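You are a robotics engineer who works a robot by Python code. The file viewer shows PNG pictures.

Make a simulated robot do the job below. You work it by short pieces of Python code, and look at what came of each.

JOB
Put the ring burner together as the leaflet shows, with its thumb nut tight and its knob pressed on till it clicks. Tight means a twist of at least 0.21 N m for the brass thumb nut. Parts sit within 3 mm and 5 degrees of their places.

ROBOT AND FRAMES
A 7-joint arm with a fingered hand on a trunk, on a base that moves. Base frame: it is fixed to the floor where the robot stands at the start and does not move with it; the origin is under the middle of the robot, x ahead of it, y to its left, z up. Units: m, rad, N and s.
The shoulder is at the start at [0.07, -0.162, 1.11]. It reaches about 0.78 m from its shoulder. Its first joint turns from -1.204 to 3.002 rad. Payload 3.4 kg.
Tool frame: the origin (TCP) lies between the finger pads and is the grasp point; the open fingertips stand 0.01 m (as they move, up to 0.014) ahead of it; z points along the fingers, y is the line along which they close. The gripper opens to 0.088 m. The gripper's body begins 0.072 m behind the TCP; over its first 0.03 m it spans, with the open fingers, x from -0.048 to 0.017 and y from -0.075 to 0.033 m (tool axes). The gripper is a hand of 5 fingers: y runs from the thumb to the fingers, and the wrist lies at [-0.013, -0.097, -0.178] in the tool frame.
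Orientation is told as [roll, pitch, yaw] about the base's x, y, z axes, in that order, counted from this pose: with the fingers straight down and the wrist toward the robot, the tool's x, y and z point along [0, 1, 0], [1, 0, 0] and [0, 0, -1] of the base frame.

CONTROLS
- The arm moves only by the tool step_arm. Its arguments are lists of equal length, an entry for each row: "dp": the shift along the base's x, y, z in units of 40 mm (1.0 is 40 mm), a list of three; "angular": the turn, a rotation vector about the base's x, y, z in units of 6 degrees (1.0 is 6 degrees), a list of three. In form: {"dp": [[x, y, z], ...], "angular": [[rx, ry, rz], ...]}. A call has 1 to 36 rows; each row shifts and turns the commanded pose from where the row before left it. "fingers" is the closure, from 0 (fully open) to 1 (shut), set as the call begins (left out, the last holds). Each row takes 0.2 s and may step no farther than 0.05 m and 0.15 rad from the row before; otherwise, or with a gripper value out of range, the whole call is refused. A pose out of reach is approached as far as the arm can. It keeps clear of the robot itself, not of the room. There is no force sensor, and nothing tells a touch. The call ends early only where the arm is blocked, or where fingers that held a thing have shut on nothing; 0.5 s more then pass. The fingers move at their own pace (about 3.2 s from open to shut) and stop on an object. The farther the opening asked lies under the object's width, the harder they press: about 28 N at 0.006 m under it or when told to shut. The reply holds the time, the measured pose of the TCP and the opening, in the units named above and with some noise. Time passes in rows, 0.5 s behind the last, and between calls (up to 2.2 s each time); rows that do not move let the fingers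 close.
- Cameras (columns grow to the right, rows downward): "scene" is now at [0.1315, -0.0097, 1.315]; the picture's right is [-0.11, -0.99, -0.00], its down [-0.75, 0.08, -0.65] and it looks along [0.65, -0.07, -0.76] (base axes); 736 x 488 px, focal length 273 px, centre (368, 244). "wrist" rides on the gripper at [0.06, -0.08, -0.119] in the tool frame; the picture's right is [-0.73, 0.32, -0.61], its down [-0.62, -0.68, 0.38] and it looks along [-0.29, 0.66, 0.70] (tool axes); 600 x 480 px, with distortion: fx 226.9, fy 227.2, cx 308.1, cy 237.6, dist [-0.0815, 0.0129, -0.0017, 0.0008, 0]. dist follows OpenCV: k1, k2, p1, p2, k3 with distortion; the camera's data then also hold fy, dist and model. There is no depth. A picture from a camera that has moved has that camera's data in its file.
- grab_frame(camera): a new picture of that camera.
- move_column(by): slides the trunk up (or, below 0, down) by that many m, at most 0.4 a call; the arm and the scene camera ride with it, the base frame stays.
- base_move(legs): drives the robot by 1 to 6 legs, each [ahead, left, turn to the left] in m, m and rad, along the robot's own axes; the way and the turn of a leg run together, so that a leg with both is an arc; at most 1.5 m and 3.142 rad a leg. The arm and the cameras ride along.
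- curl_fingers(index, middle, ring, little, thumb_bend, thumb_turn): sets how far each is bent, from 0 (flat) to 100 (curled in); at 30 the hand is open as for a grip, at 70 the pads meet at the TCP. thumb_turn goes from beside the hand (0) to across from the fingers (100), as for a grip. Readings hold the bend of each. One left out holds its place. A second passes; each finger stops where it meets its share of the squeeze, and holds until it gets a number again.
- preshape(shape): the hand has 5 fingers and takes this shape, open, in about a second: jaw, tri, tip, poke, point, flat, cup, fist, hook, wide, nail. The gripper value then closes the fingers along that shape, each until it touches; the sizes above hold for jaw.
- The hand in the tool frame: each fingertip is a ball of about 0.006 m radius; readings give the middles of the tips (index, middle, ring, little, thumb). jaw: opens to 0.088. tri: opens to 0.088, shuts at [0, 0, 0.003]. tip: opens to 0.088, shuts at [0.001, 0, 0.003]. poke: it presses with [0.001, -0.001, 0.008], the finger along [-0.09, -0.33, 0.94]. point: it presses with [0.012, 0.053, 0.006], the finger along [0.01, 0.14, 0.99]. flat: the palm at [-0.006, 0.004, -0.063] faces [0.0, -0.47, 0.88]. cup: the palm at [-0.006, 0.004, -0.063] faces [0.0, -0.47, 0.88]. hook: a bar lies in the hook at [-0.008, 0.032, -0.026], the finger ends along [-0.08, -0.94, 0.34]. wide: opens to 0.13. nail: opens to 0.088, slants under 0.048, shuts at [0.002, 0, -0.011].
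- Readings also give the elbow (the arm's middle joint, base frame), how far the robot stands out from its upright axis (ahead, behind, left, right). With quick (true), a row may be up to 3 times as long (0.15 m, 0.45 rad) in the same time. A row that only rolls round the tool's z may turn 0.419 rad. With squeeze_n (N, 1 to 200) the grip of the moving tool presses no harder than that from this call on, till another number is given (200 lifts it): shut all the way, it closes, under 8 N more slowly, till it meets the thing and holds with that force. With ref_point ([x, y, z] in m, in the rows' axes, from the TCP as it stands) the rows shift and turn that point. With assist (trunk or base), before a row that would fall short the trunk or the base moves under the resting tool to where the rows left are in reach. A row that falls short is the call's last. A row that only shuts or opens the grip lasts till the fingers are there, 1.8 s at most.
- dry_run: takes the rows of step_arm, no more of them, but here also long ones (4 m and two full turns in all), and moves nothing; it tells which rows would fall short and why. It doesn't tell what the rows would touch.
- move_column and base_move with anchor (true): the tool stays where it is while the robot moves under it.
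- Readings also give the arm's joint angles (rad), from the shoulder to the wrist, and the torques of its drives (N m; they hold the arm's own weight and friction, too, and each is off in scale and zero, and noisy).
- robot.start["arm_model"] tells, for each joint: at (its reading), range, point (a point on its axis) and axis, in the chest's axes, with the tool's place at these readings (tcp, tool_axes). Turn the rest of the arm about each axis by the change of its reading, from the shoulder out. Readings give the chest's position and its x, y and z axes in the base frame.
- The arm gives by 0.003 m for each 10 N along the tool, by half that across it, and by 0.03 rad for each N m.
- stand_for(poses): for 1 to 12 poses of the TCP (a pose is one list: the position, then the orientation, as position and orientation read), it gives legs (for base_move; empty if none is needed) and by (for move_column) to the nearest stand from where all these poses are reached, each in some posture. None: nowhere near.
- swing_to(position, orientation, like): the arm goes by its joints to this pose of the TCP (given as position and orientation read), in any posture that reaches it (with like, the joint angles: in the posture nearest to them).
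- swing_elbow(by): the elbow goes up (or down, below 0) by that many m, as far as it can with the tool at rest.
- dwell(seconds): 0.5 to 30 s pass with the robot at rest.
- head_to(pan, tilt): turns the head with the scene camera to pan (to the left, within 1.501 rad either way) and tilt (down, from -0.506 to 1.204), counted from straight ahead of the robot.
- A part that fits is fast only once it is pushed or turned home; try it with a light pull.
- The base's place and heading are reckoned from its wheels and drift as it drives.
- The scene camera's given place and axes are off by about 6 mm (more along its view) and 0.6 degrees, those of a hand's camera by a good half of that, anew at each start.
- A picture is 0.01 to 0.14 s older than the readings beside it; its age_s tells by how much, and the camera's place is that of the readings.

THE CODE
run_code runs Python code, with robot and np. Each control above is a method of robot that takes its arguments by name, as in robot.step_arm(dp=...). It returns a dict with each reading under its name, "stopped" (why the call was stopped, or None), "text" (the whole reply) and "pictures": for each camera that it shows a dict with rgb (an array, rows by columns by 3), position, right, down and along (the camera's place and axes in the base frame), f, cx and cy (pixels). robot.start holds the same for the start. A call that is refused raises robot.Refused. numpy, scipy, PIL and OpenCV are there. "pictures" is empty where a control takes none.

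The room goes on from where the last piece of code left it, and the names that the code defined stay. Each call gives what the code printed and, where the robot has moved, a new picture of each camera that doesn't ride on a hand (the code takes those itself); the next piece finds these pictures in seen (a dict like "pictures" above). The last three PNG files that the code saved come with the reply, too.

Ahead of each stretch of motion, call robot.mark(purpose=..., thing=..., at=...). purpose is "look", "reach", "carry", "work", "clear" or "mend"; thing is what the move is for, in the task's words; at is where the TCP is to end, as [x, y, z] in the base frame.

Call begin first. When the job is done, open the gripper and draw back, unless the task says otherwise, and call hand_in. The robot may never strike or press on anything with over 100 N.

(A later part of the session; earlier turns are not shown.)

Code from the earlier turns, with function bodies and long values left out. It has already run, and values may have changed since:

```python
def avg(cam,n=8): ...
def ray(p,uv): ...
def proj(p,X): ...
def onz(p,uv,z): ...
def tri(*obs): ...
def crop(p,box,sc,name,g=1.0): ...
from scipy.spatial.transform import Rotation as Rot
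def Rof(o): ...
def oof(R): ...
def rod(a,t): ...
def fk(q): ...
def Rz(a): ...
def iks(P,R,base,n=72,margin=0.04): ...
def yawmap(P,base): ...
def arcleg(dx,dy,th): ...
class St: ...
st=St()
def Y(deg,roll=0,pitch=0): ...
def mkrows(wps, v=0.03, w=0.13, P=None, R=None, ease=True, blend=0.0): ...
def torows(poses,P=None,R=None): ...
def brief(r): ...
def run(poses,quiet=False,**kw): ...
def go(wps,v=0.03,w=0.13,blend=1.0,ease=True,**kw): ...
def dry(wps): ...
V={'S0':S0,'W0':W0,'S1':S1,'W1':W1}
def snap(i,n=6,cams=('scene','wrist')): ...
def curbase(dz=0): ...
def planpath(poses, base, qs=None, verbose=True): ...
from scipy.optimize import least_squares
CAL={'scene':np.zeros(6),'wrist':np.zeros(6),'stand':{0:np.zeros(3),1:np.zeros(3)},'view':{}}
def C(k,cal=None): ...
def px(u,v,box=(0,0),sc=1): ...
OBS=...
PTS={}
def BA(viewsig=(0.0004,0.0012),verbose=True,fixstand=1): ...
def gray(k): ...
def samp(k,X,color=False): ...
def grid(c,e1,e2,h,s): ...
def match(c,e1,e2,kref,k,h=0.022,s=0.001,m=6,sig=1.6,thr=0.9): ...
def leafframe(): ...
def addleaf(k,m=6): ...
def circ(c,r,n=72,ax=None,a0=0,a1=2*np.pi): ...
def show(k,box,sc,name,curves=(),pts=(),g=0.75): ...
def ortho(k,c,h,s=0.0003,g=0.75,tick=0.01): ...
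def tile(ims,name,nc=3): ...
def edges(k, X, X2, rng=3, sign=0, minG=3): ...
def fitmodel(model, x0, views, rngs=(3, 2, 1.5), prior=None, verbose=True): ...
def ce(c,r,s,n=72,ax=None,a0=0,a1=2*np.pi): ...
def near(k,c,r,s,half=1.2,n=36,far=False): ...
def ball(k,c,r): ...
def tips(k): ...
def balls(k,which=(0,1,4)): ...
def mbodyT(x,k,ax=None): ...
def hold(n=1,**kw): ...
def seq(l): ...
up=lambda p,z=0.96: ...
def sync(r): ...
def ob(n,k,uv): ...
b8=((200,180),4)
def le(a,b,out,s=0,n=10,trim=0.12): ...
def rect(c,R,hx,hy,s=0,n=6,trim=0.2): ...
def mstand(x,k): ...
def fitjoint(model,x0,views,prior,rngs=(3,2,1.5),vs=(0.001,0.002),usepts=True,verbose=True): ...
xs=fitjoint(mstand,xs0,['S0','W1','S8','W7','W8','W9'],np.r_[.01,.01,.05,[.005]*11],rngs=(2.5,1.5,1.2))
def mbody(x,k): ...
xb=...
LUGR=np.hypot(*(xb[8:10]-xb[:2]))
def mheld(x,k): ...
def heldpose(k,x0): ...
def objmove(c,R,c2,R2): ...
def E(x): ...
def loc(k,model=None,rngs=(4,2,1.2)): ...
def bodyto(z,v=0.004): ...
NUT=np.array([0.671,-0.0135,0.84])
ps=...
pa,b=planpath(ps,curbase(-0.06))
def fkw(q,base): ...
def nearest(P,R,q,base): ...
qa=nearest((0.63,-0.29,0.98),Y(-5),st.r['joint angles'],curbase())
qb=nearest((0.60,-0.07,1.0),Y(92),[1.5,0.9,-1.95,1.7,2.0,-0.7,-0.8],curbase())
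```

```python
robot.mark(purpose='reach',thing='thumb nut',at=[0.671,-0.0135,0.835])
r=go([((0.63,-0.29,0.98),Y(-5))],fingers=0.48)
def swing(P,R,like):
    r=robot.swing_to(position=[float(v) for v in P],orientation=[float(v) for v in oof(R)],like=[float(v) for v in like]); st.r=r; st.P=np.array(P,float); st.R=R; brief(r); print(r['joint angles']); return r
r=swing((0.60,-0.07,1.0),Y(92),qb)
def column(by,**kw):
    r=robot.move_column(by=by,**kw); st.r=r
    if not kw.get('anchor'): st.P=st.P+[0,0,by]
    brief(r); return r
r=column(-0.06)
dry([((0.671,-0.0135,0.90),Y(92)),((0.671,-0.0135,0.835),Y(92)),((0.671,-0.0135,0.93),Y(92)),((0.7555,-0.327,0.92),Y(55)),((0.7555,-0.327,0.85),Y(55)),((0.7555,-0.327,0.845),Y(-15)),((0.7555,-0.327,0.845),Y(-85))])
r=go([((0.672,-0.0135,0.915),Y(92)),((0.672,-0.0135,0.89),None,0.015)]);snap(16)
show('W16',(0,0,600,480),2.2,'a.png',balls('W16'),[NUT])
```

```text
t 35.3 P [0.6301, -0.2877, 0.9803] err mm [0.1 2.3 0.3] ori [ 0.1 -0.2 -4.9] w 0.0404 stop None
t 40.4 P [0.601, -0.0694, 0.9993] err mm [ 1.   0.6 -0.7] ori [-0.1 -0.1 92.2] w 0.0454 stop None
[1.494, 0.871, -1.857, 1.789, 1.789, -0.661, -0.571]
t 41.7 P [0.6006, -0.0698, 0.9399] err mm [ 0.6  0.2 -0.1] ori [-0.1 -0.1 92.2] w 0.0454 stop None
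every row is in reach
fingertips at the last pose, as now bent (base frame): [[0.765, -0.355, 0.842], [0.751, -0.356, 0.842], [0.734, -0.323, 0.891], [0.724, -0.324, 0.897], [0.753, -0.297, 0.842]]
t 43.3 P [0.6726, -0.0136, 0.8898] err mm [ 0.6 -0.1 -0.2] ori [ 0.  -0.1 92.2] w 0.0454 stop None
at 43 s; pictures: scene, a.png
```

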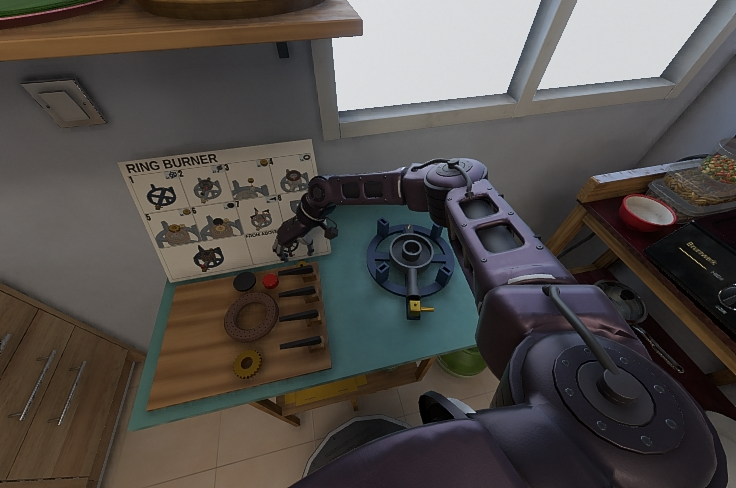

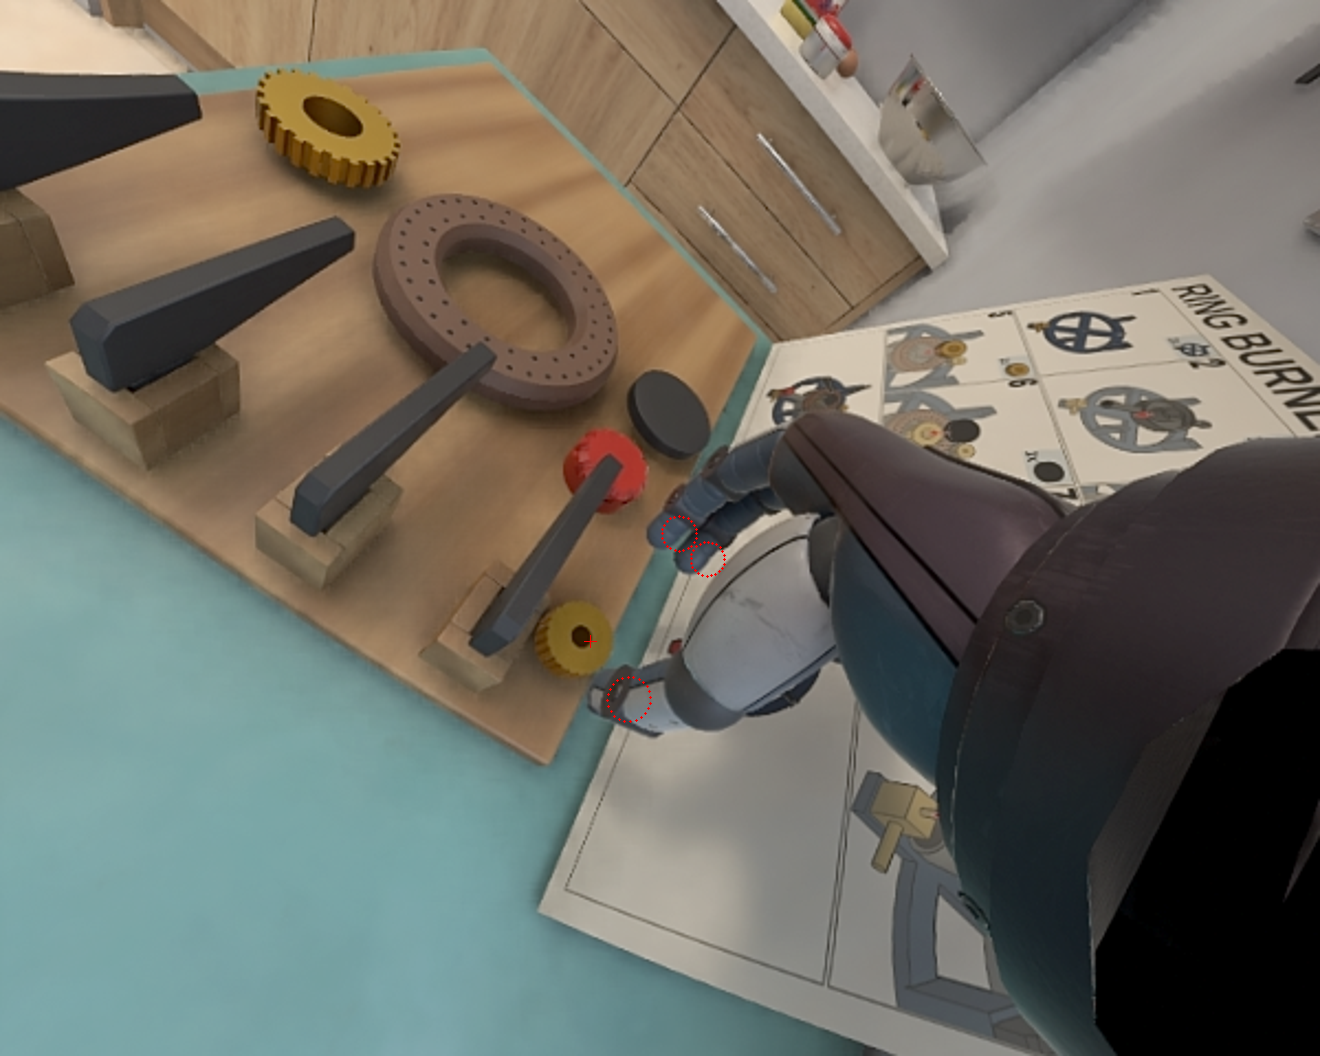

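```python
ob('trayFR','W16',px(546,764,sc=2.2));ob('leafBR','W16',px(538,910,sc=2.2));ob('leafTL','W16',px(1207,276,sc=2.2));ob('leafBL','W16',px(774,343,sc=2.2));ob('tabNL','W16',px(486,48,sc=2.2));ob('trayNL','W16',px(492,63,sc=2.2))
OBS['nut']={'W8':px(365,212,(0,190),4),'S8':px(422,390,*b8),'W16':px(582,637,sc=2.2)}
print(addleaf('W16',m=9),addleaf('S16'))
BA(viewsig=(0.001,0.002),fixstand=2)
for n in OBS:
    if n[0]!='_':print(n,PTS[n])
xn=fitmodel(lambda x,k:[ce(x[:3],x[3],[-.6,-.6,.6],48),ce(x[:3],x[4],1,24)],np.r_[PTS['nut'],0.014,0.004],['W8','W16'],rngs=(2,1.5,1.2));print(xn)
show('W16',(180,200,350,370),6,'a.png',balls('W16')+[circ(xn[:3],xn[3]),circ(xn[:3],xn[4],24),circ(np.r_[xn[:2],0.8215],xn[3])])
```

```text
12 25
scene [-2.0618  2.9434 -5.1597  1.4048 -3.2201 -9.3223] [1.5268 2.0716 2.2544 1.9276 2.2116 2.3288] 
wrist [ 0.3022  4.2217 -0.8932 -3.5302  5.8016  1.369 ] [1.6856 1.2084 1.8732 1.8387 1.4469 2.0201] {0: array([ 0.0013, -0.0013,  0.0021]), 1: array([ 0.0004,  0.0011, -0.0054]), 2: array([0., 0., 0.])}
S0 29 rms 0.21 [-0.1 -0.   0.1 -0.3 -0.4 -0.4]
S1 42 rms 0.15 [-0.2 -0.   0.1 -0.   0.2 -0.1]
S16 25 rms 0.03 [-0.1 -0.  -0.   0.2 -0.1 -0.2]
S8 38 rms 0.13 [-0.   0.2 -0.1  0.2  0.1  0.1]
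S9 30 rms 0.04 [ 0.3  0.  -0.3  0.1 -0.  -0.1]
W0 34 rms 0.14 [ 0.1  0.1 -0.2 -0.7  0.7 -0.2]
W1 15 rms 0.26 [-0.1  0.4 -0.3 -0.6  0.   0.4]
W16 19 rms 0.17 [ 0.5  0.2 -0.1  0.9  1.1  0.2]
W2 29 rms 0.11 [ 0.2 -0.2  0.9 -0.5  0.5  1.1]
W3 18 rms 0.06 [ 0.1 -0.6  1.8 -1.  -0.7 -0.7]
W4 17 rms 0.09 [-1.   0.5 -0.5  0.4 -2.  -0.6]
W5 13 rms 0.04 [-0.5 -0.1 -0.2  0.4 -0.1  0.3]
W6 15 rms 0.05 [ 0.2  0.6 -0.8  0.   0.4 -0.2]
W7 23 rms 0.19 [ 1.3 -0.1 -0.2  0.7  1.7  0.8]
W8 9 rms 0.31 [ 0.1  0.2 -0.  -0.1  0.7 -0.3]
W9 4 rms 0.26 [-0.8 -0.6 -0.6 -0.1 -1.3 -0.6]
trayNL [0.3979 0.2931 0.8218]
trayFL [0.6743 0.3031 0.8226]
trayNR [ 0.41   -0.0653  0.8226]
tabNL [0.3719 0.3241 0.8119]
lug [0.6508 0.2335 0.8317]
leafTL [0.843  0.33   1.0782]
leafTR [ 0.8622 -0.0886  1.0787]
leafBL [0.6923 0.3232 0.8197]
pin [ 0.6531 -0.3045  0.841 ]
postNL [ 0.5978 -0.2143  0.8813]
postFL [ 0.7456 -0.2475  0.8835]
trayFR [ 0.6896 -0.0546  0.8196]
leafBR [ 0.7123 -0.0958  0.8183]
postNR [ 0.5644 -0.3645  0.879 ]
postFR [ 0.7135 -0.3997  0.8811]
nut [ 0.6699 -0.015   0.8404]
{'W8': (71, 0.16), 'W16': (63, 0.22)}
[ 0.6698 -0.0147  0.8394  0.014   0.0042]
at 43 s; pictures: a.png
```

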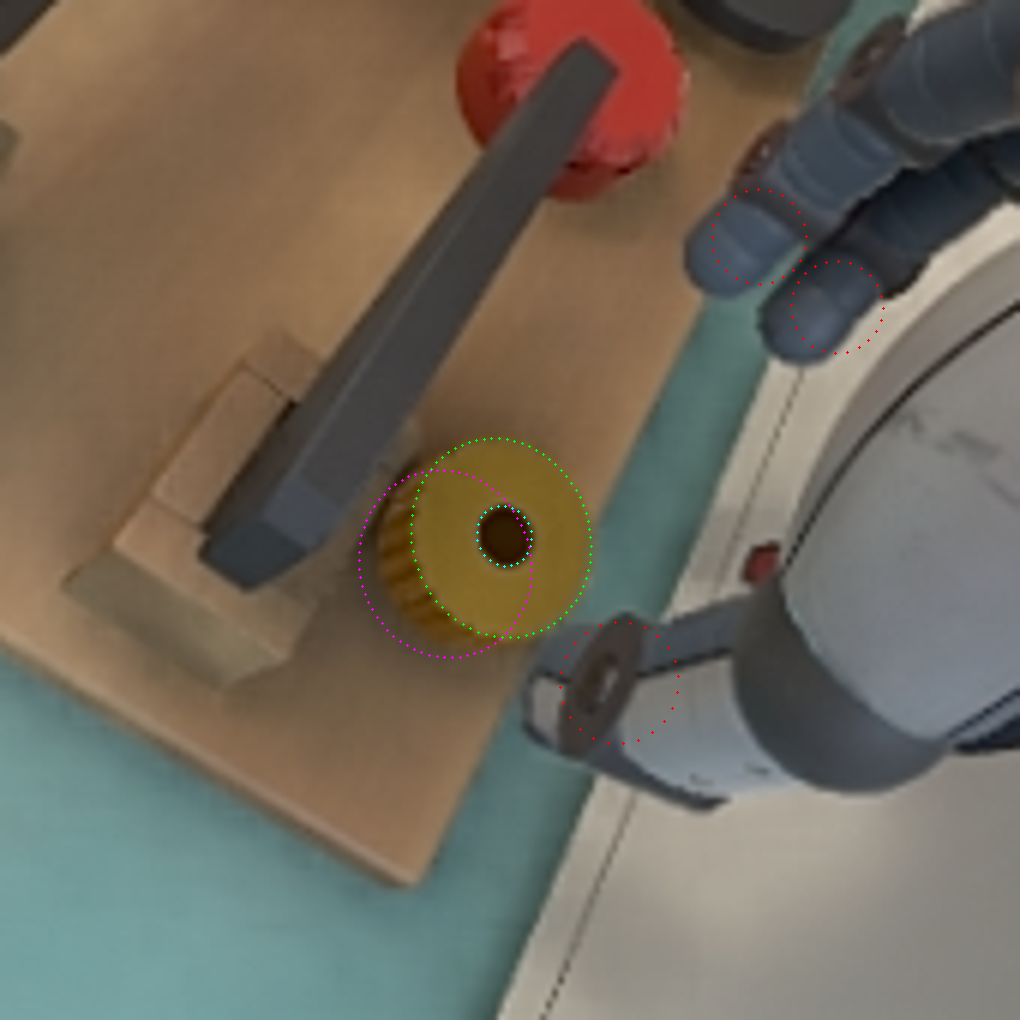

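```python
def tcpvis(k):
    # TCP pose implied by the localised wrist picture
    p=V[k];q=C(k);Rc=np.c_[q['right'],q['down'],q['along']];c=CAL['wrist']
    Rm=RM@Rot.from_rotvec(c[3:]).as_matrix();tm=TM+RM@c[:3];R=Rc@Rm.T;return q['position']-R@tm,R
ws=[k for k in V if k[0]=='W']
RM=Rot.from_matrix([Rof(V[k]['r']['orientation']).T@np.c_[V[k]['right'],V[k]['down'],V[k]['along']] for k in ws]).mean().as_matrix()
TM=np.mean([Rof(V[k]['r']['orientation']).T@(V[k]['position']-V[k]['r']['position']) for k in ws],0);print(TM,tcpvis('W16')[0])
r=go([((0.6698,-0.0147,0.875),None,0.012),((0.6698,-0.0147,0.848),None,0.01)]);snap(17)
x=fitmodel(lambda x,k:[ce([x[0],x[1],xn[2]],xn[3],[-.6,-.6,.6],48),ce([x[0],x[1],xn[2]],xn[4],1,24)],xn[:2],['W17'],rngs=(3,2,1.2));print(x)
show('W17',(200,180,400,380),5,'a.png',balls('W17')+[circ(np.r_[x,xn[2]],xn[3])])
show('S17',(260,220,340,300),10,'b.png',balls('S17'))
```

```text
[ 0.0603 -0.0799 -0.1195] [ 0.672  -0.0136  0.8904]
t 44.7 P [0.6697, -0.0151, 0.8482] err mm [-0.1 -0.4  0.2] ori [-0.1 -0.2 92.2] w 0.0454 stop None
{'W17': (63, 0.18)}
[ 0.6703 -0.0145]
at 45 s; pictures: scene, a.png, b.png
```

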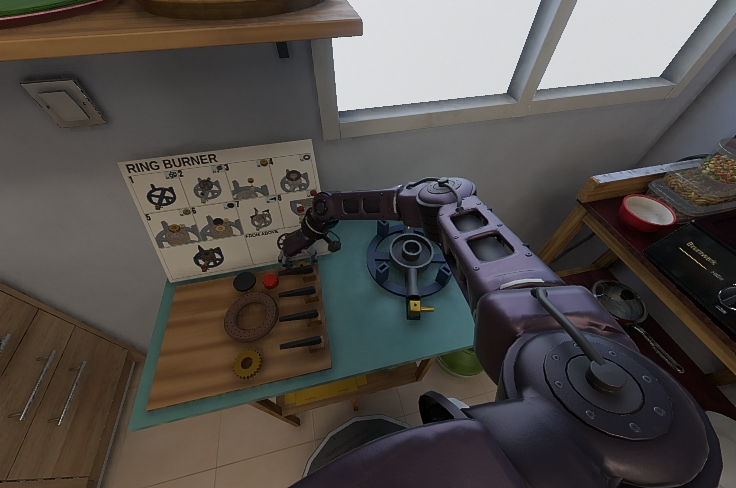

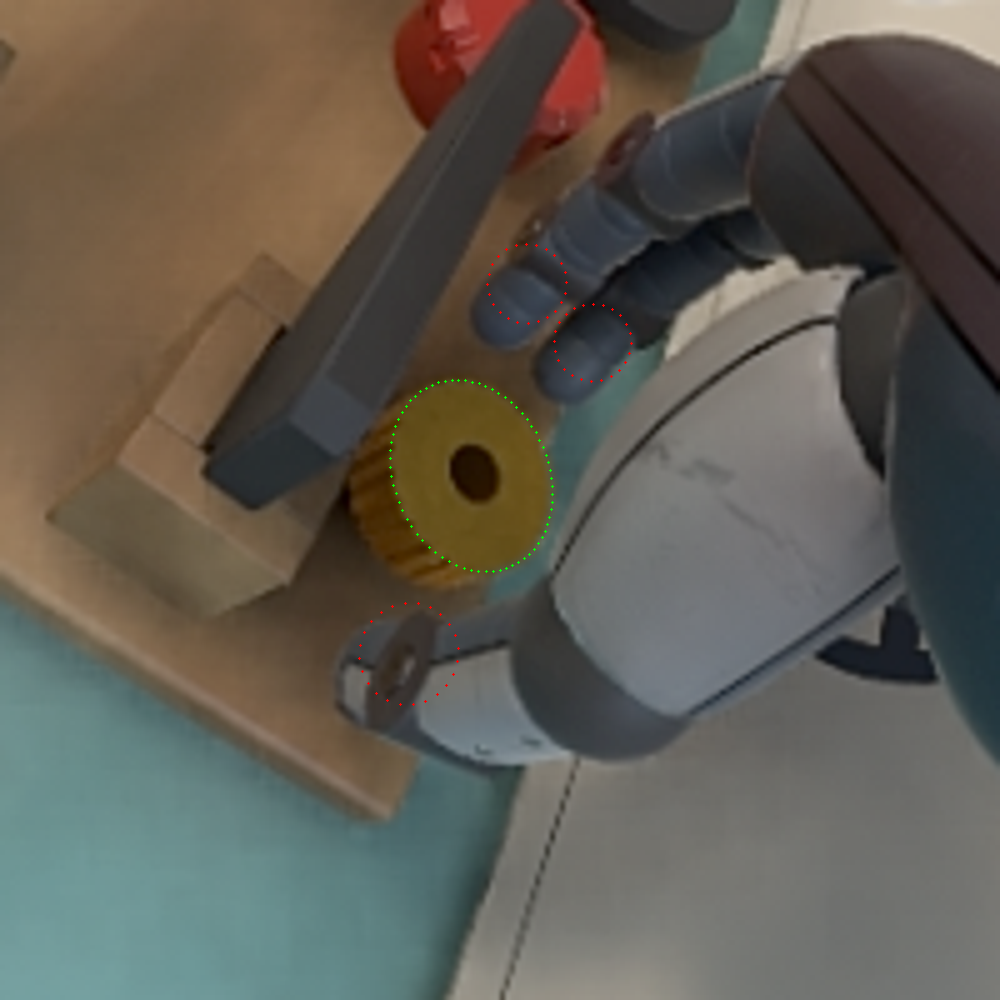

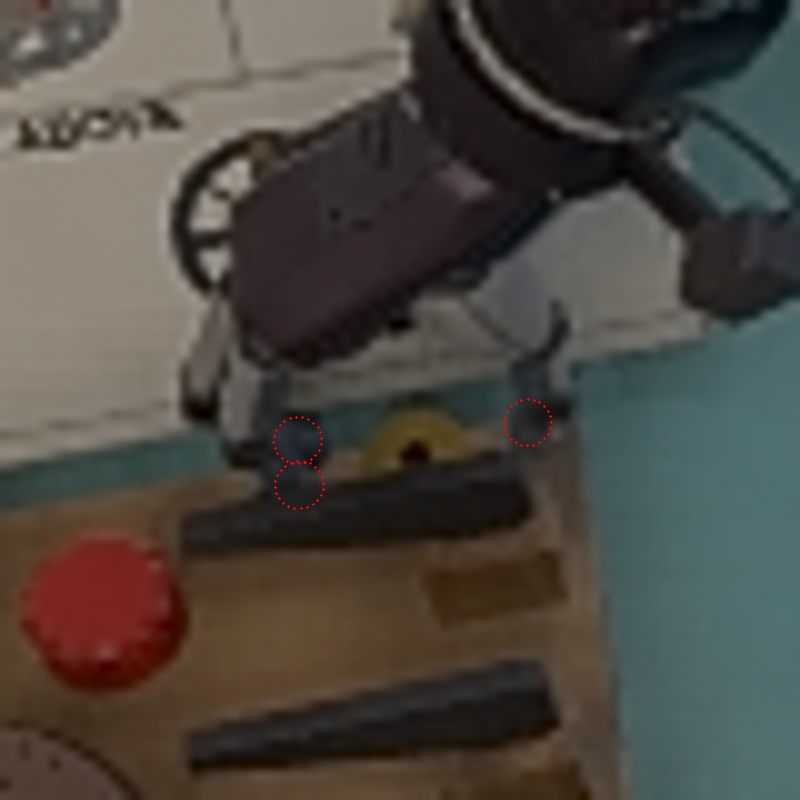

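```python
r=go([((0.6702,-0.0145,0.8375),None,0.006)])
r=hold(1,fingers=1.0);print(r['fingertips'],r['bend']);snap(18)
show('W18',(200,180,400,380),5,'a.png',balls('W18')+[circ(np.r_[x,xn[2]],xn[3])])
```

```text
t 45.3 P [0.6709, -0.0149, 0.84] err mm [ 0.7 -0.4  2.5] ori [-0.2 -0.3 92.2] w 0.0455 stop None
t 47.9 P [0.6721, -0.014, 0.8394] err mm [1.9 0.5 1.9] ori [-0.2 -0.3 92.1] w 0.0073 stop None
[[0.0074, 0.008, 0.0042], [-0.0071, 0.0034, 0.0036], [-0.0209, -0.0057, -0.0499], [-0.0304, -0.0063, -0.0557], [0.0007, -0.0244, 0.0033]] [67.0, 71.0, 98.0, 99.0, 55.0, 100.0]
at 48 s; pictures: scene, a.png
```

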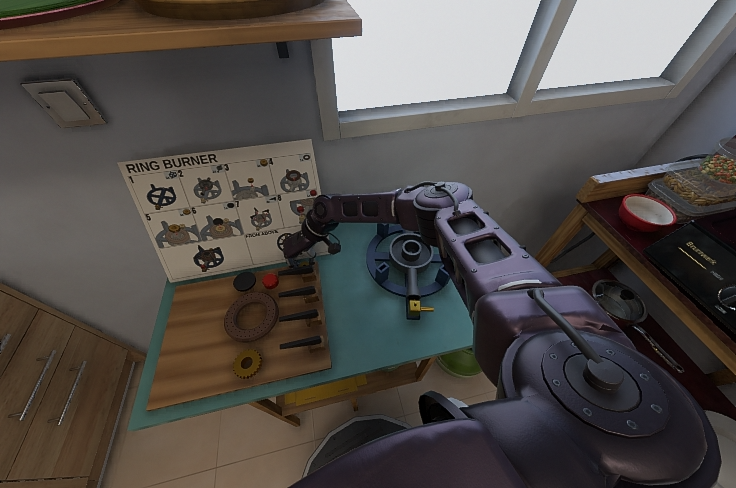

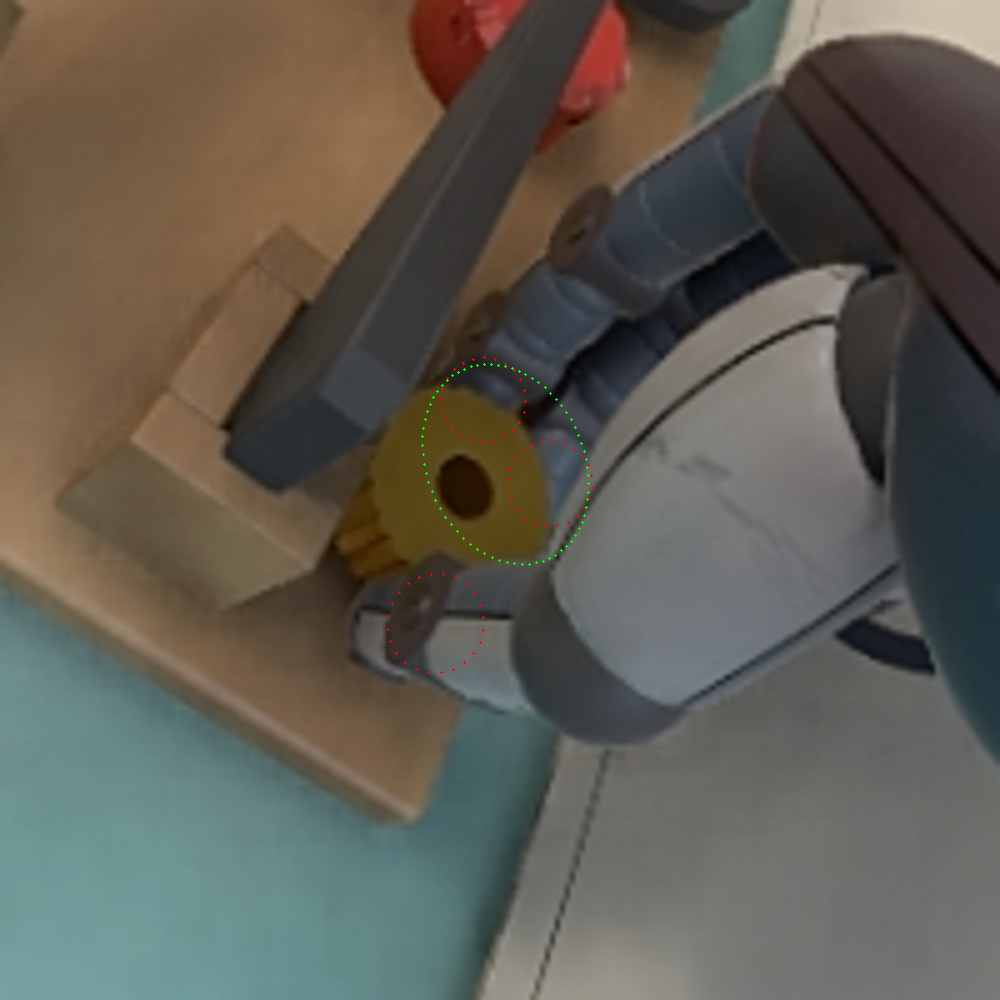

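```python
def mnut(x,k):
    R=E([x[3],x[4],0]);return [ce(x[:3],xn[3],[-.6,-.6,.9],60,ax=R),ce(x[:3],xn[4],1,30,ax=R)]
c=onz(C('W18'),px(466,486,(200,180),5),0.841)[0]
x=fitmodel(mnut,np.r_[c,0.1,-0.1],['W18'],rngs=(3,2,1.2));print(x[:3],np.degrees(x[3:]))
for k in ['W16','W17','W18']: print(V[k]['r']['joint torques'],V[k]['r']['joint angles'],V[k]['r']['bend'],V[k]['r']['fingertips'][4])
def jac(r):
    p,R,pts,ax=fk(r['joint angles']);B=np.array(r['chest axes']).T;return np.c_[np.cross(ax,p-pts)@B.T,ax@B.T]
def force(r,r0):
    d=np.array(r['joint torques'])-r0['joint torques'];w=1/np.array([.6,.6,.4,.4,.1,.1,.07]);return -np.linalg.lstsq(jac(r)[:,:3]*w[:,None],d*w,rcond=None)[0]
print(force(V['W18']['r'],V['W17']['r']))
show('W18',(240,220,350,330),9,'a.png',[m[0] for m in mnut(x,0)])
```

```text
{'W18': (69, 0.19)}
[ 0.6669 -0.0212  0.8376] [ 1.2844 -0.8175]
[13.17, -0.55, 4.54, -0.65, 0.15, 0.44, -0.03] [1.333, 0.565, -1.745, 1.246, 1.991, -0.733, -0.895] [49.0, 49.0, 95.0, 96.0, 50.0, 100.0] [0.0, -0.0298, 0.0032]
[13.2, -0.14, 4.0, -0.02, 0.12, 0.41, 0.01] [1.23, 0.529, -1.709, 1.147, 1.993, -0.71, -0.99] [49.0, 49.0, 95.0, 96.0, 50.0, 100.0] [0.0, -0.0298, 0.0032]
[10.54, -0.28, 2.0, -0.31, -0.08, -0.28, -0.03] [1.206, 0.513, -1.693, 1.112, 1.998, -0.709, -1.019] [67.0, 71.0, 98.0, 99.0, 55.0, 100.0] [0.0007, -0.0244, 0.0033]
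[1.961  1.38   4.1931]
at 48 s; pictures: a.png
```

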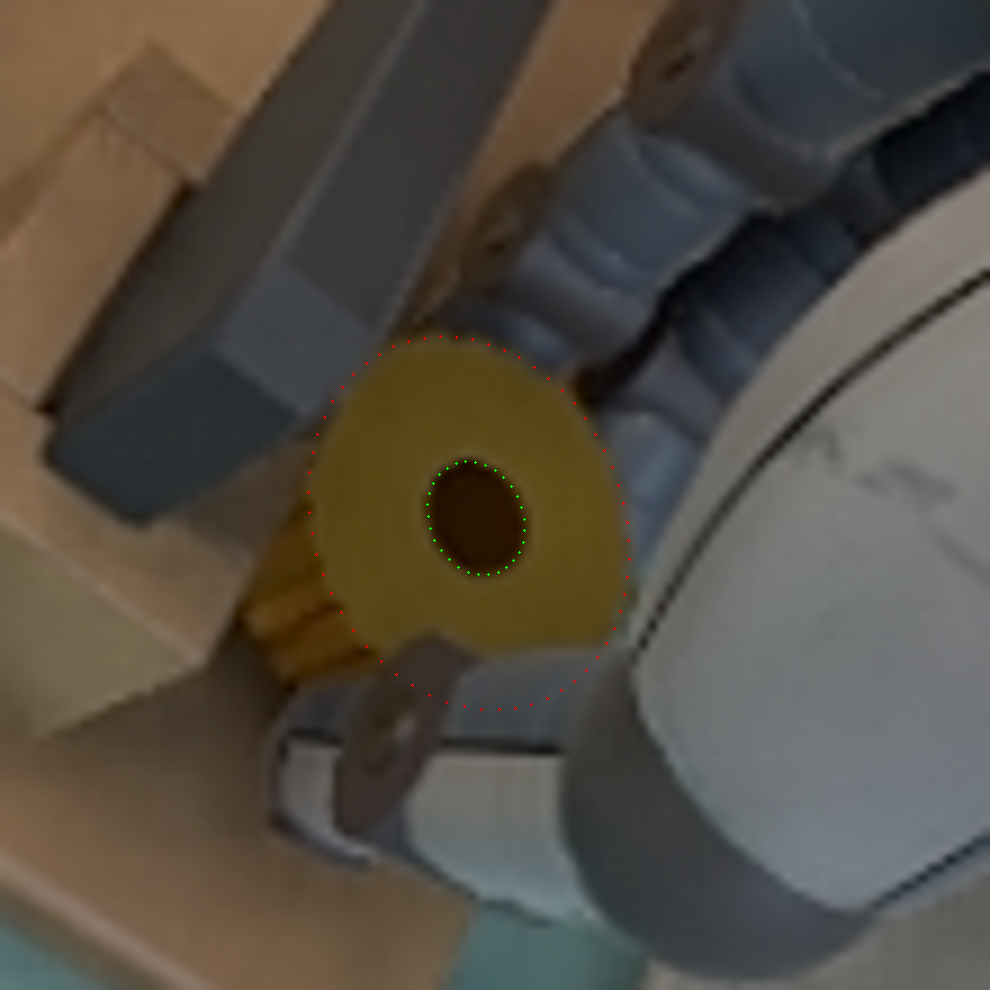

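```python
robot.mark(purpose='carry',thing='thumb nut',at=[0.754,-0.329,0.86])
r=go([(st.P+[0.002,0,0.008],None,0.003)]);print(r['fingertips'],r['bend']);snap(19)
def nutpose(k,c):
    x=fitmodel(mnut,np.r_[c,0,0],[k],rngs=(4,3,2,1.2));P,R=tcpvis(k);print('nut',x[:3],np.degrees(x[3:]),'in tool',R.T@(x[:3]-P));return x
x=nutpose('W19',x[:3]+[0.001,0,0.006])
show('W19',(240,220,350,330),9,'a.png',[m[0] for m in mnut(x,0)])
```

```text
t 49.2 P [0.6725, -0.0141, 0.8449] err mm [ 0.3  0.4 -0.6] ori [ 0.   0.  92.2] w 0.0086 stop None
[[0.0033, 0.0075, 0.0037], [-0.0069, 0.0036, 0.0029], [-0.0208, -0.0039, -0.0545], [-0.0314, -0.0056, -0.0601], [0.0007, -0.0244, 0.0033]] [67.0, 71.0, 100.0, 100.0, 55.0, 100.0]
{'W19': (70, 0.11)}
nut [ 0.6689 -0.0223  0.8429] [ 0.6711 -2.4411] in tool [ 0.0037 -0.0071  0.0013]
at 49 s; pictures: scene, a.png
```

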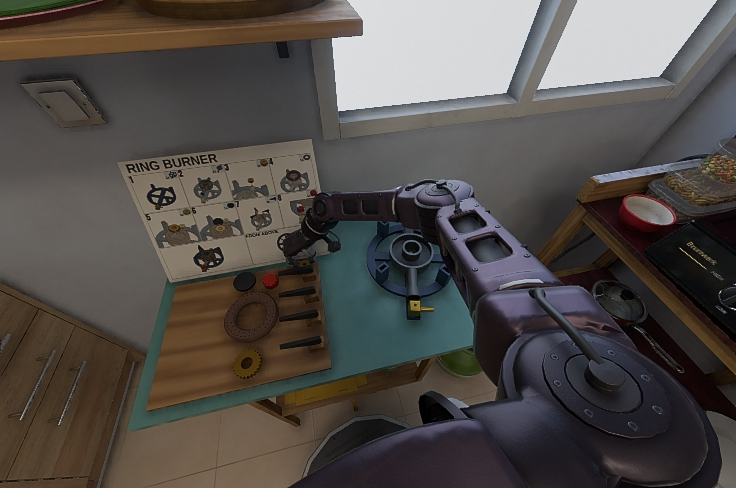

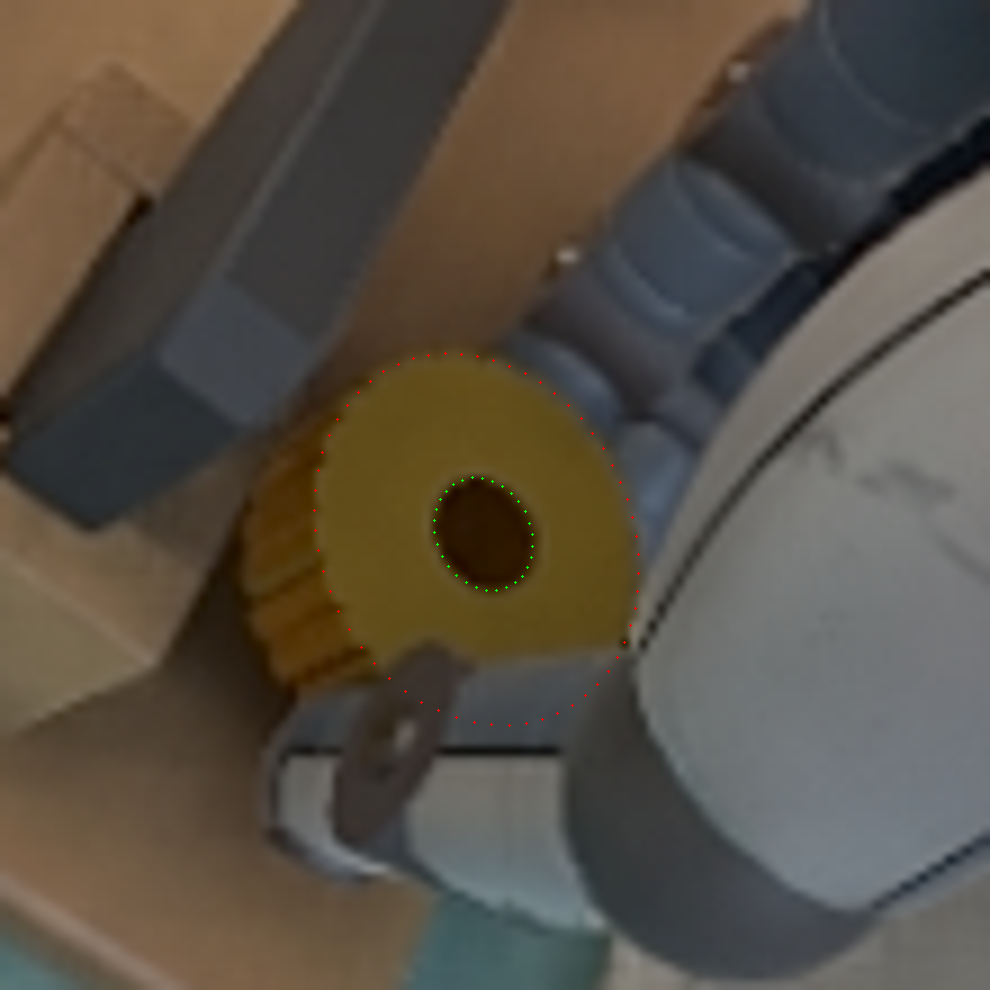

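```python
st.r=robot.dwell(seconds=1.0);print(st.r['fingertips'],st.r['clock']);snap(20)
x=nutpose('W20',x[:3])
VIS={}
xs=fitjoint(mstand,xs+np.r_[-0.002,-0.0018,np.zeros(12)],['S0','W1','S8','W7','W8','W9','W10','W15','S16'],np.r_[.01,.01,.05,[.005]*11],rngs=(2.5,1.5,1.2));print(xs,np.degrees(xs[2]))
STUD=np.r_[xs[:2]+LUGR*Rz(xs[2])[:2,0],0.850];print(STUD)
show('W15',(270,195,330,255),14,'a.png',[circ(STUD,0.003,24),circ(STUD-[0,0,0.016],0.0042,24)])
```

```text
[[0.0053, -0.0062, 0.0003], [-0.0079, -0.0016, 0.0013], [-0.0208, -0.0039, -0.0545], [-0.0314, -0.0056, -0.0601], [-0.003, -0.0081, 0.0011]] 50.2
{'W20': (26, 0.22)}
nut [ 0.6649 -0.0305  0.8508] [-16.3934  -7.8398] in tool [ 0.0077 -0.0153 -0.0062]
S0 268 0.17 [ 0.1  0.3  0.5  0.4 -1.  -0.1]
W1 218 0.19 [-0.2  0.4  0.1  0.2 -0.2 -0.4]
S8 245 0.16 [-0.2  0.2  0.5  0.1 -0.1  0.3]
W7 191 0.19 [ 1.2 -0.  -0.1  1.5  2.2  0.4]
W8 170 0.19 [-0.3  0.3  0.2  0.2  1.4  0.7]
W9 214 0.18 [-0.3  0.1 -1.1 -0.2 -1.   0.7]
W10 219 0.17 [ 1.  -0.4  0.5  0.4  0.6  0.1]
W15 231 0.18 [ 0.2 -0.8 -0.4  1.   0.  -0.5]
S16 235 0.16 [-0.1  0.1  0.4  0.3 -0.4  0.4]
[ 0.6558 -0.3059 -0.2288  0.8253  0.12    0.0978  0.0154  0.0113  0.1081
  0.0561  0.0095  0.0045  0.0145  0.0093] -13.11165853798183
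[ 0.7535 -0.3286  0.85  ]
at 50 s; pictures: scene, a.png
```

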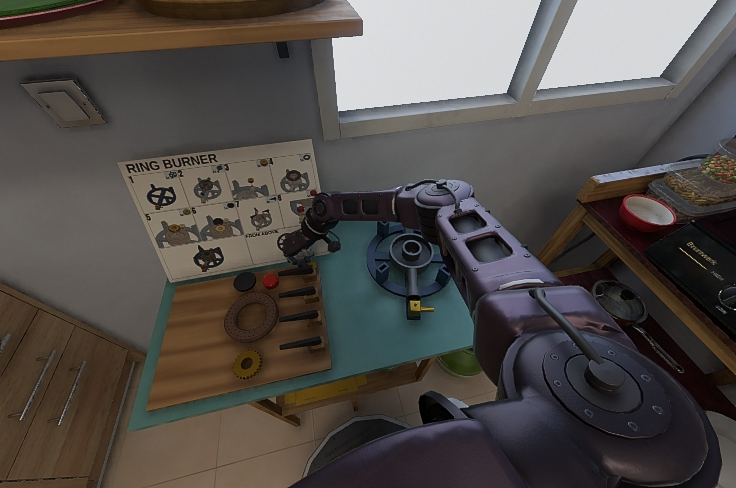

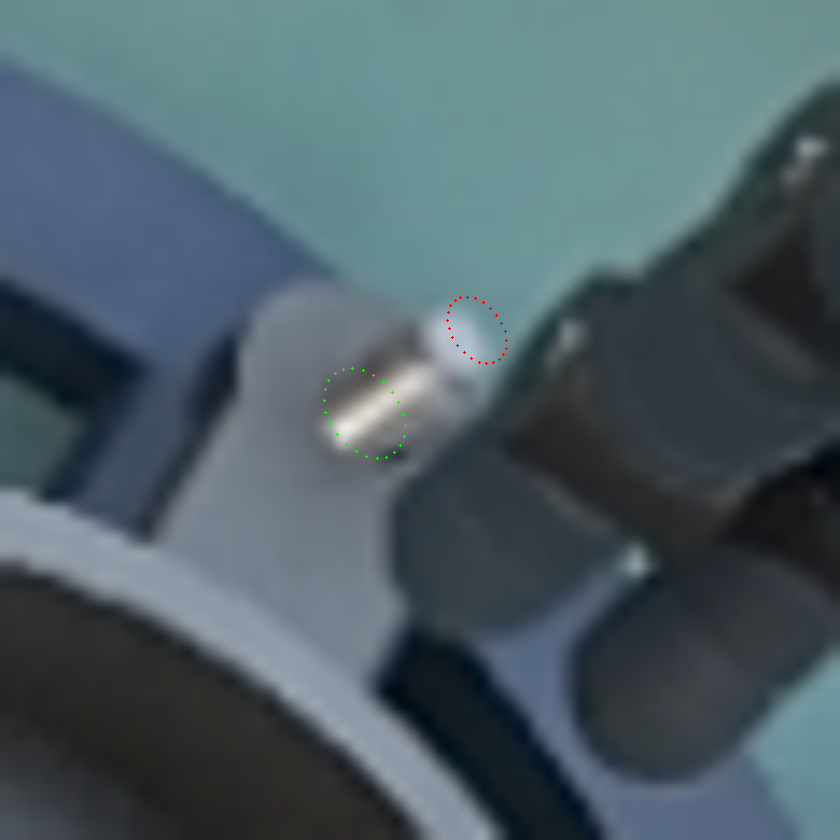

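```python
print(st.r['text'])
show('W20',(0,0,600,480),2,'a.png')
show('W20',(200,200,370,380),6,'b.png',balls('W20'))
show('S20',(260,220,340,300),10,'c.png',balls('S20'))
```

```text
clock: 50.2
position: [0.6722, -0.014, 0.8454]
orientation: [0.0, -0.002, 1.61]
grip_width: 0.0
shape: tri
bend: [74.0, 73.0, 100.0, 100.0, 63.0, 100.0]
fingertips: [[0.0053, -0.0062, 0.0003], [-0.0079, -0.0016, 0.0013], [-0.0208, -0.0039, -0.0545], [-0.0314, -0.0056, -0.0601], [-0.003, -0.0081, 0.0011]]
joint angles: [1.218, 0.518, -1.695, 1.124, 1.991, -0.717, -1.004]
joint torques: [13.21, 0.38, 3.82, -0.35, 0.19, 0.24, -0.06]
elbow: [0.5266, -0.2882, 1.128]
trunk travel left (down, up): [-0.716, 0.224]
robot x, y, heading: [0.1208, -0.1142, 0.305]
stands out: [0.61, 0.261, 0.261, 0.359]
chest position: [0.1237, -0.1146, 1.2305]
chest axes: [[0.9541, 0.2996, -0.0009], [-0.2996, 0.9541, 0.0014], [0.0013, -0.001, 1.0]]
head pan, tilt: [-0.497, 0.901]
at 50 s; pictures: a.png, b.png, c.png
```

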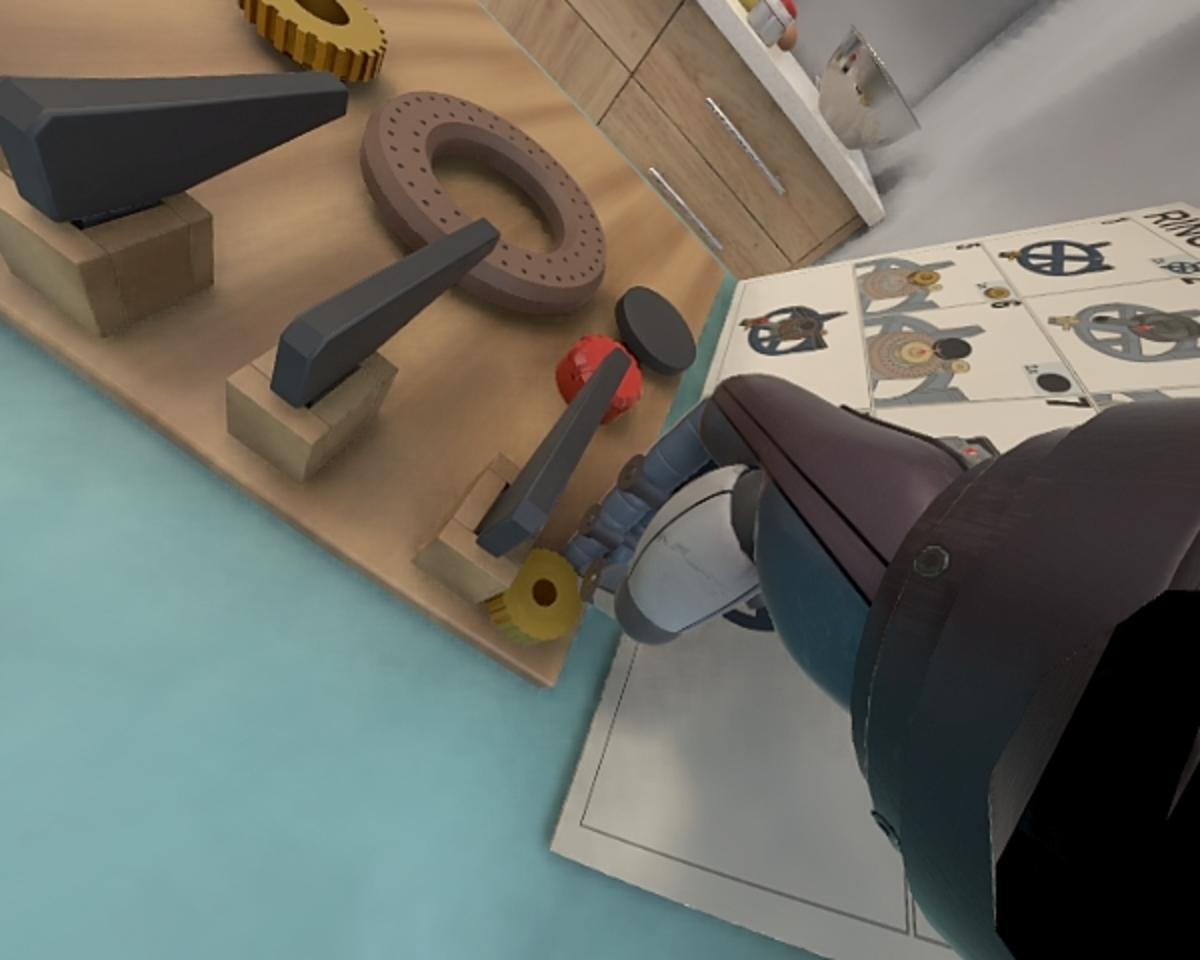

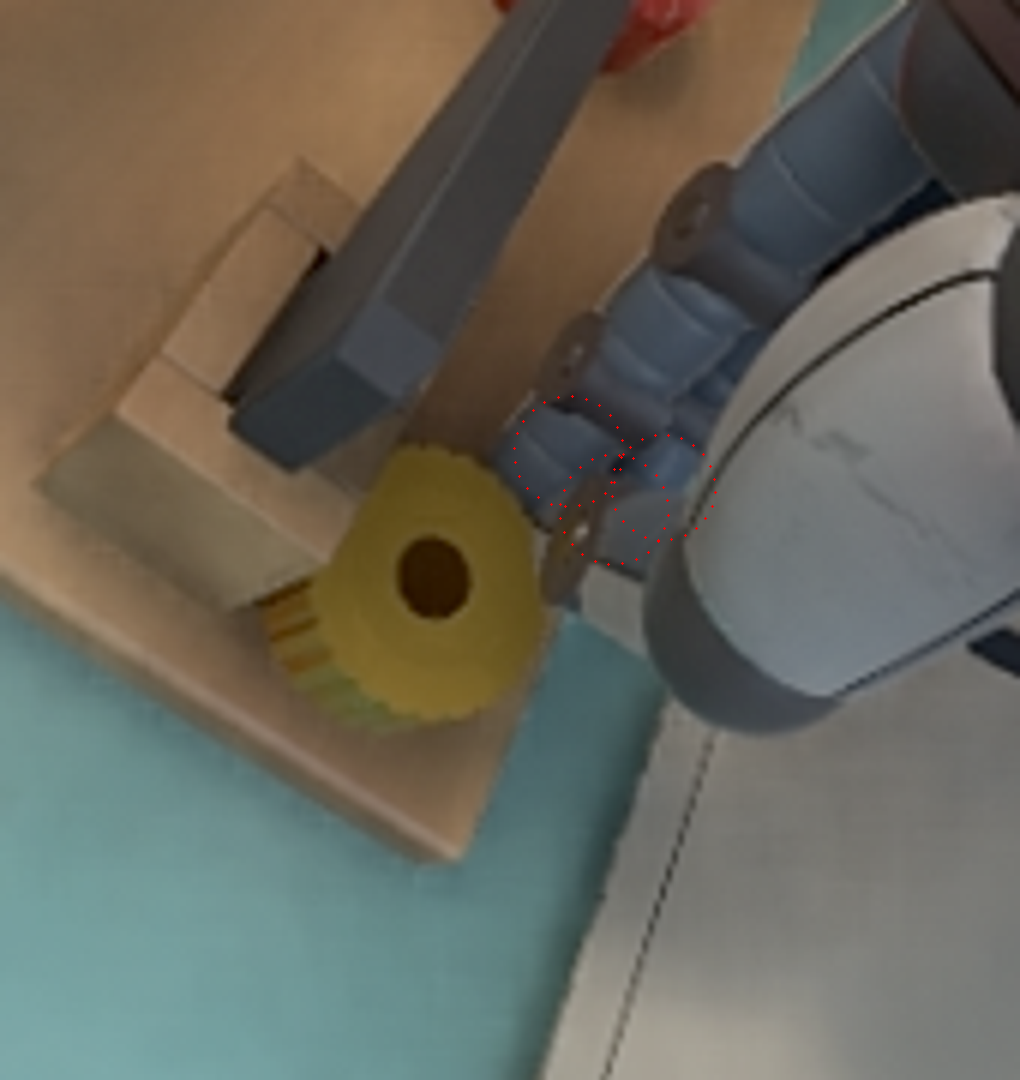

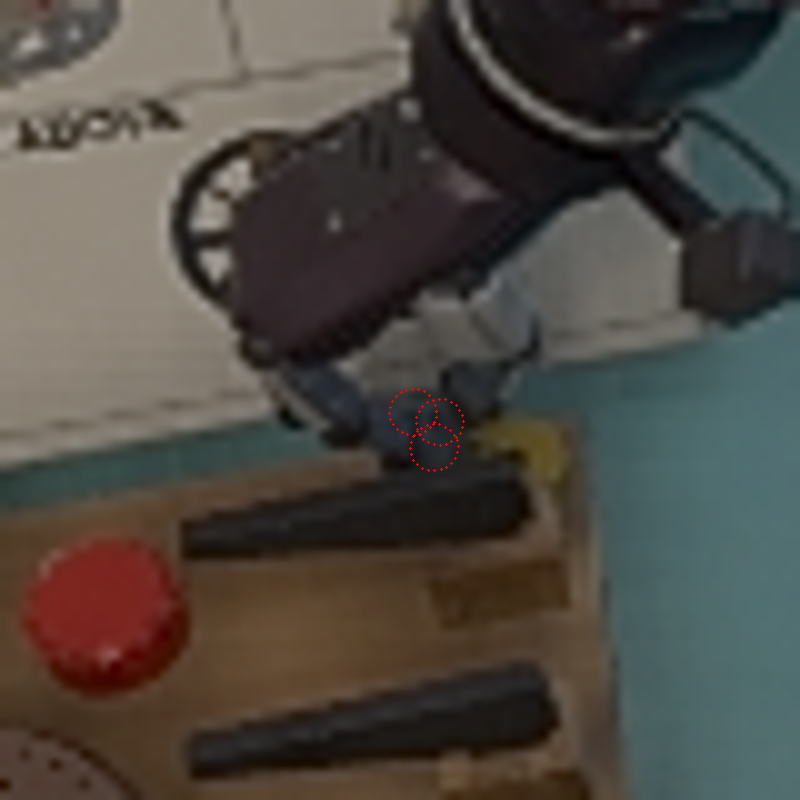

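```python
DZ=0.005
CAL['wrist']=CAL['wrist']+np.r_[RM.T@[0,0,-DZ],0,0,0]
p=V['S8'];CAL['scene']=CAL['scene']+np.r_[np.c_[p['right'],p['down'],p['along']].T@[0,0,DZ],0,0,0]
for n in PTS: PTS[n]=PTS[n]+[0,0,DZ]
xs[3]+=DZ;xn[2]+=DZ;xb[[2,3,10]]+=DZ;STUD[2]=0.852
snap(21)
def locpts(k,pairs,vs=(0.0015,0.002)):
    X=np.array([a for a,b in pairs]);U=np.array([b for a,b in pairs])
    def f(x):
        CAL['view'][k]=x;a=((proj(C(k),X)-U)/0.4).ravel();return np.r_[np.sign(a)*np.sqrt(4*np.log1p(a*a/4)),x/np.repeat(vs,3)]
    CAL['view'][k]=least_squares(f,np.zeros(6),x_scale=.001).x;print(k,len(X),np.round(CAL['view'][k]*1000,1),np.round(np.median(np.abs(proj(C(k),X)-U)),2))
def leafpairs(k):
    addleaf(k,m=8);return [(PTS[n],OBS[n][k]) for n in OBS if k in OBS[n]]
bx=((200,200),6)
locpts('W21',leafpairs('W21')+[(PTS['trayFR'],px(457,858,*bx)),(PTS['leafBR'],px(551,851,sc=2))])
print('holder',tri((C('W16'),px(112,548,(180,200),6)),(C('W8'),px(378,420,(0,190),4)),(C('W21'),px(119,410,*bx))))
hz=0.8475
print('holder corners',onz(C('W21'),[px(119,410,*bx),px(325,563,*bx),px(300,158,*bx)],hz))
c=onz(C('W21'),px(434,577,*bx),xn[2])[0];print(c)
x=nutpose('W21',c)
tile([ortho('W21',(0.66,-0.03,0.846),0.05,0.0002),ortho('W16',(0.66,-0.03,0.846),0.05,0.0002),ortho('W8',(0.66,-0.03,0.846),0.05,0.0002)],'a.png')
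```

```text
W21 12 [ 0.8  0.2  0.2  0.   1.2 -0.3] 0.05
holder (array([ 0.6294, -0.0415,  0.8346]), [array([ 1.6, -2.6]), array([1. , 0.9]), array([-0.1,  2.1])])
holder corners [[ 0.6276 -0.0462  0.8475]
 [ 0.6518 -0.0459  0.8475]
 [ 0.626  -0.0112  0.8475]]
[ 0.6634 -0.0386  0.8444]
{'W21': (67, 0.18)}
nut [ 0.663  -0.0393  0.8455] [-0.891  0.27 ] in tool [ 0.0107 -0.0243 -0.0006]
at 50 s; pictures: a.png
```

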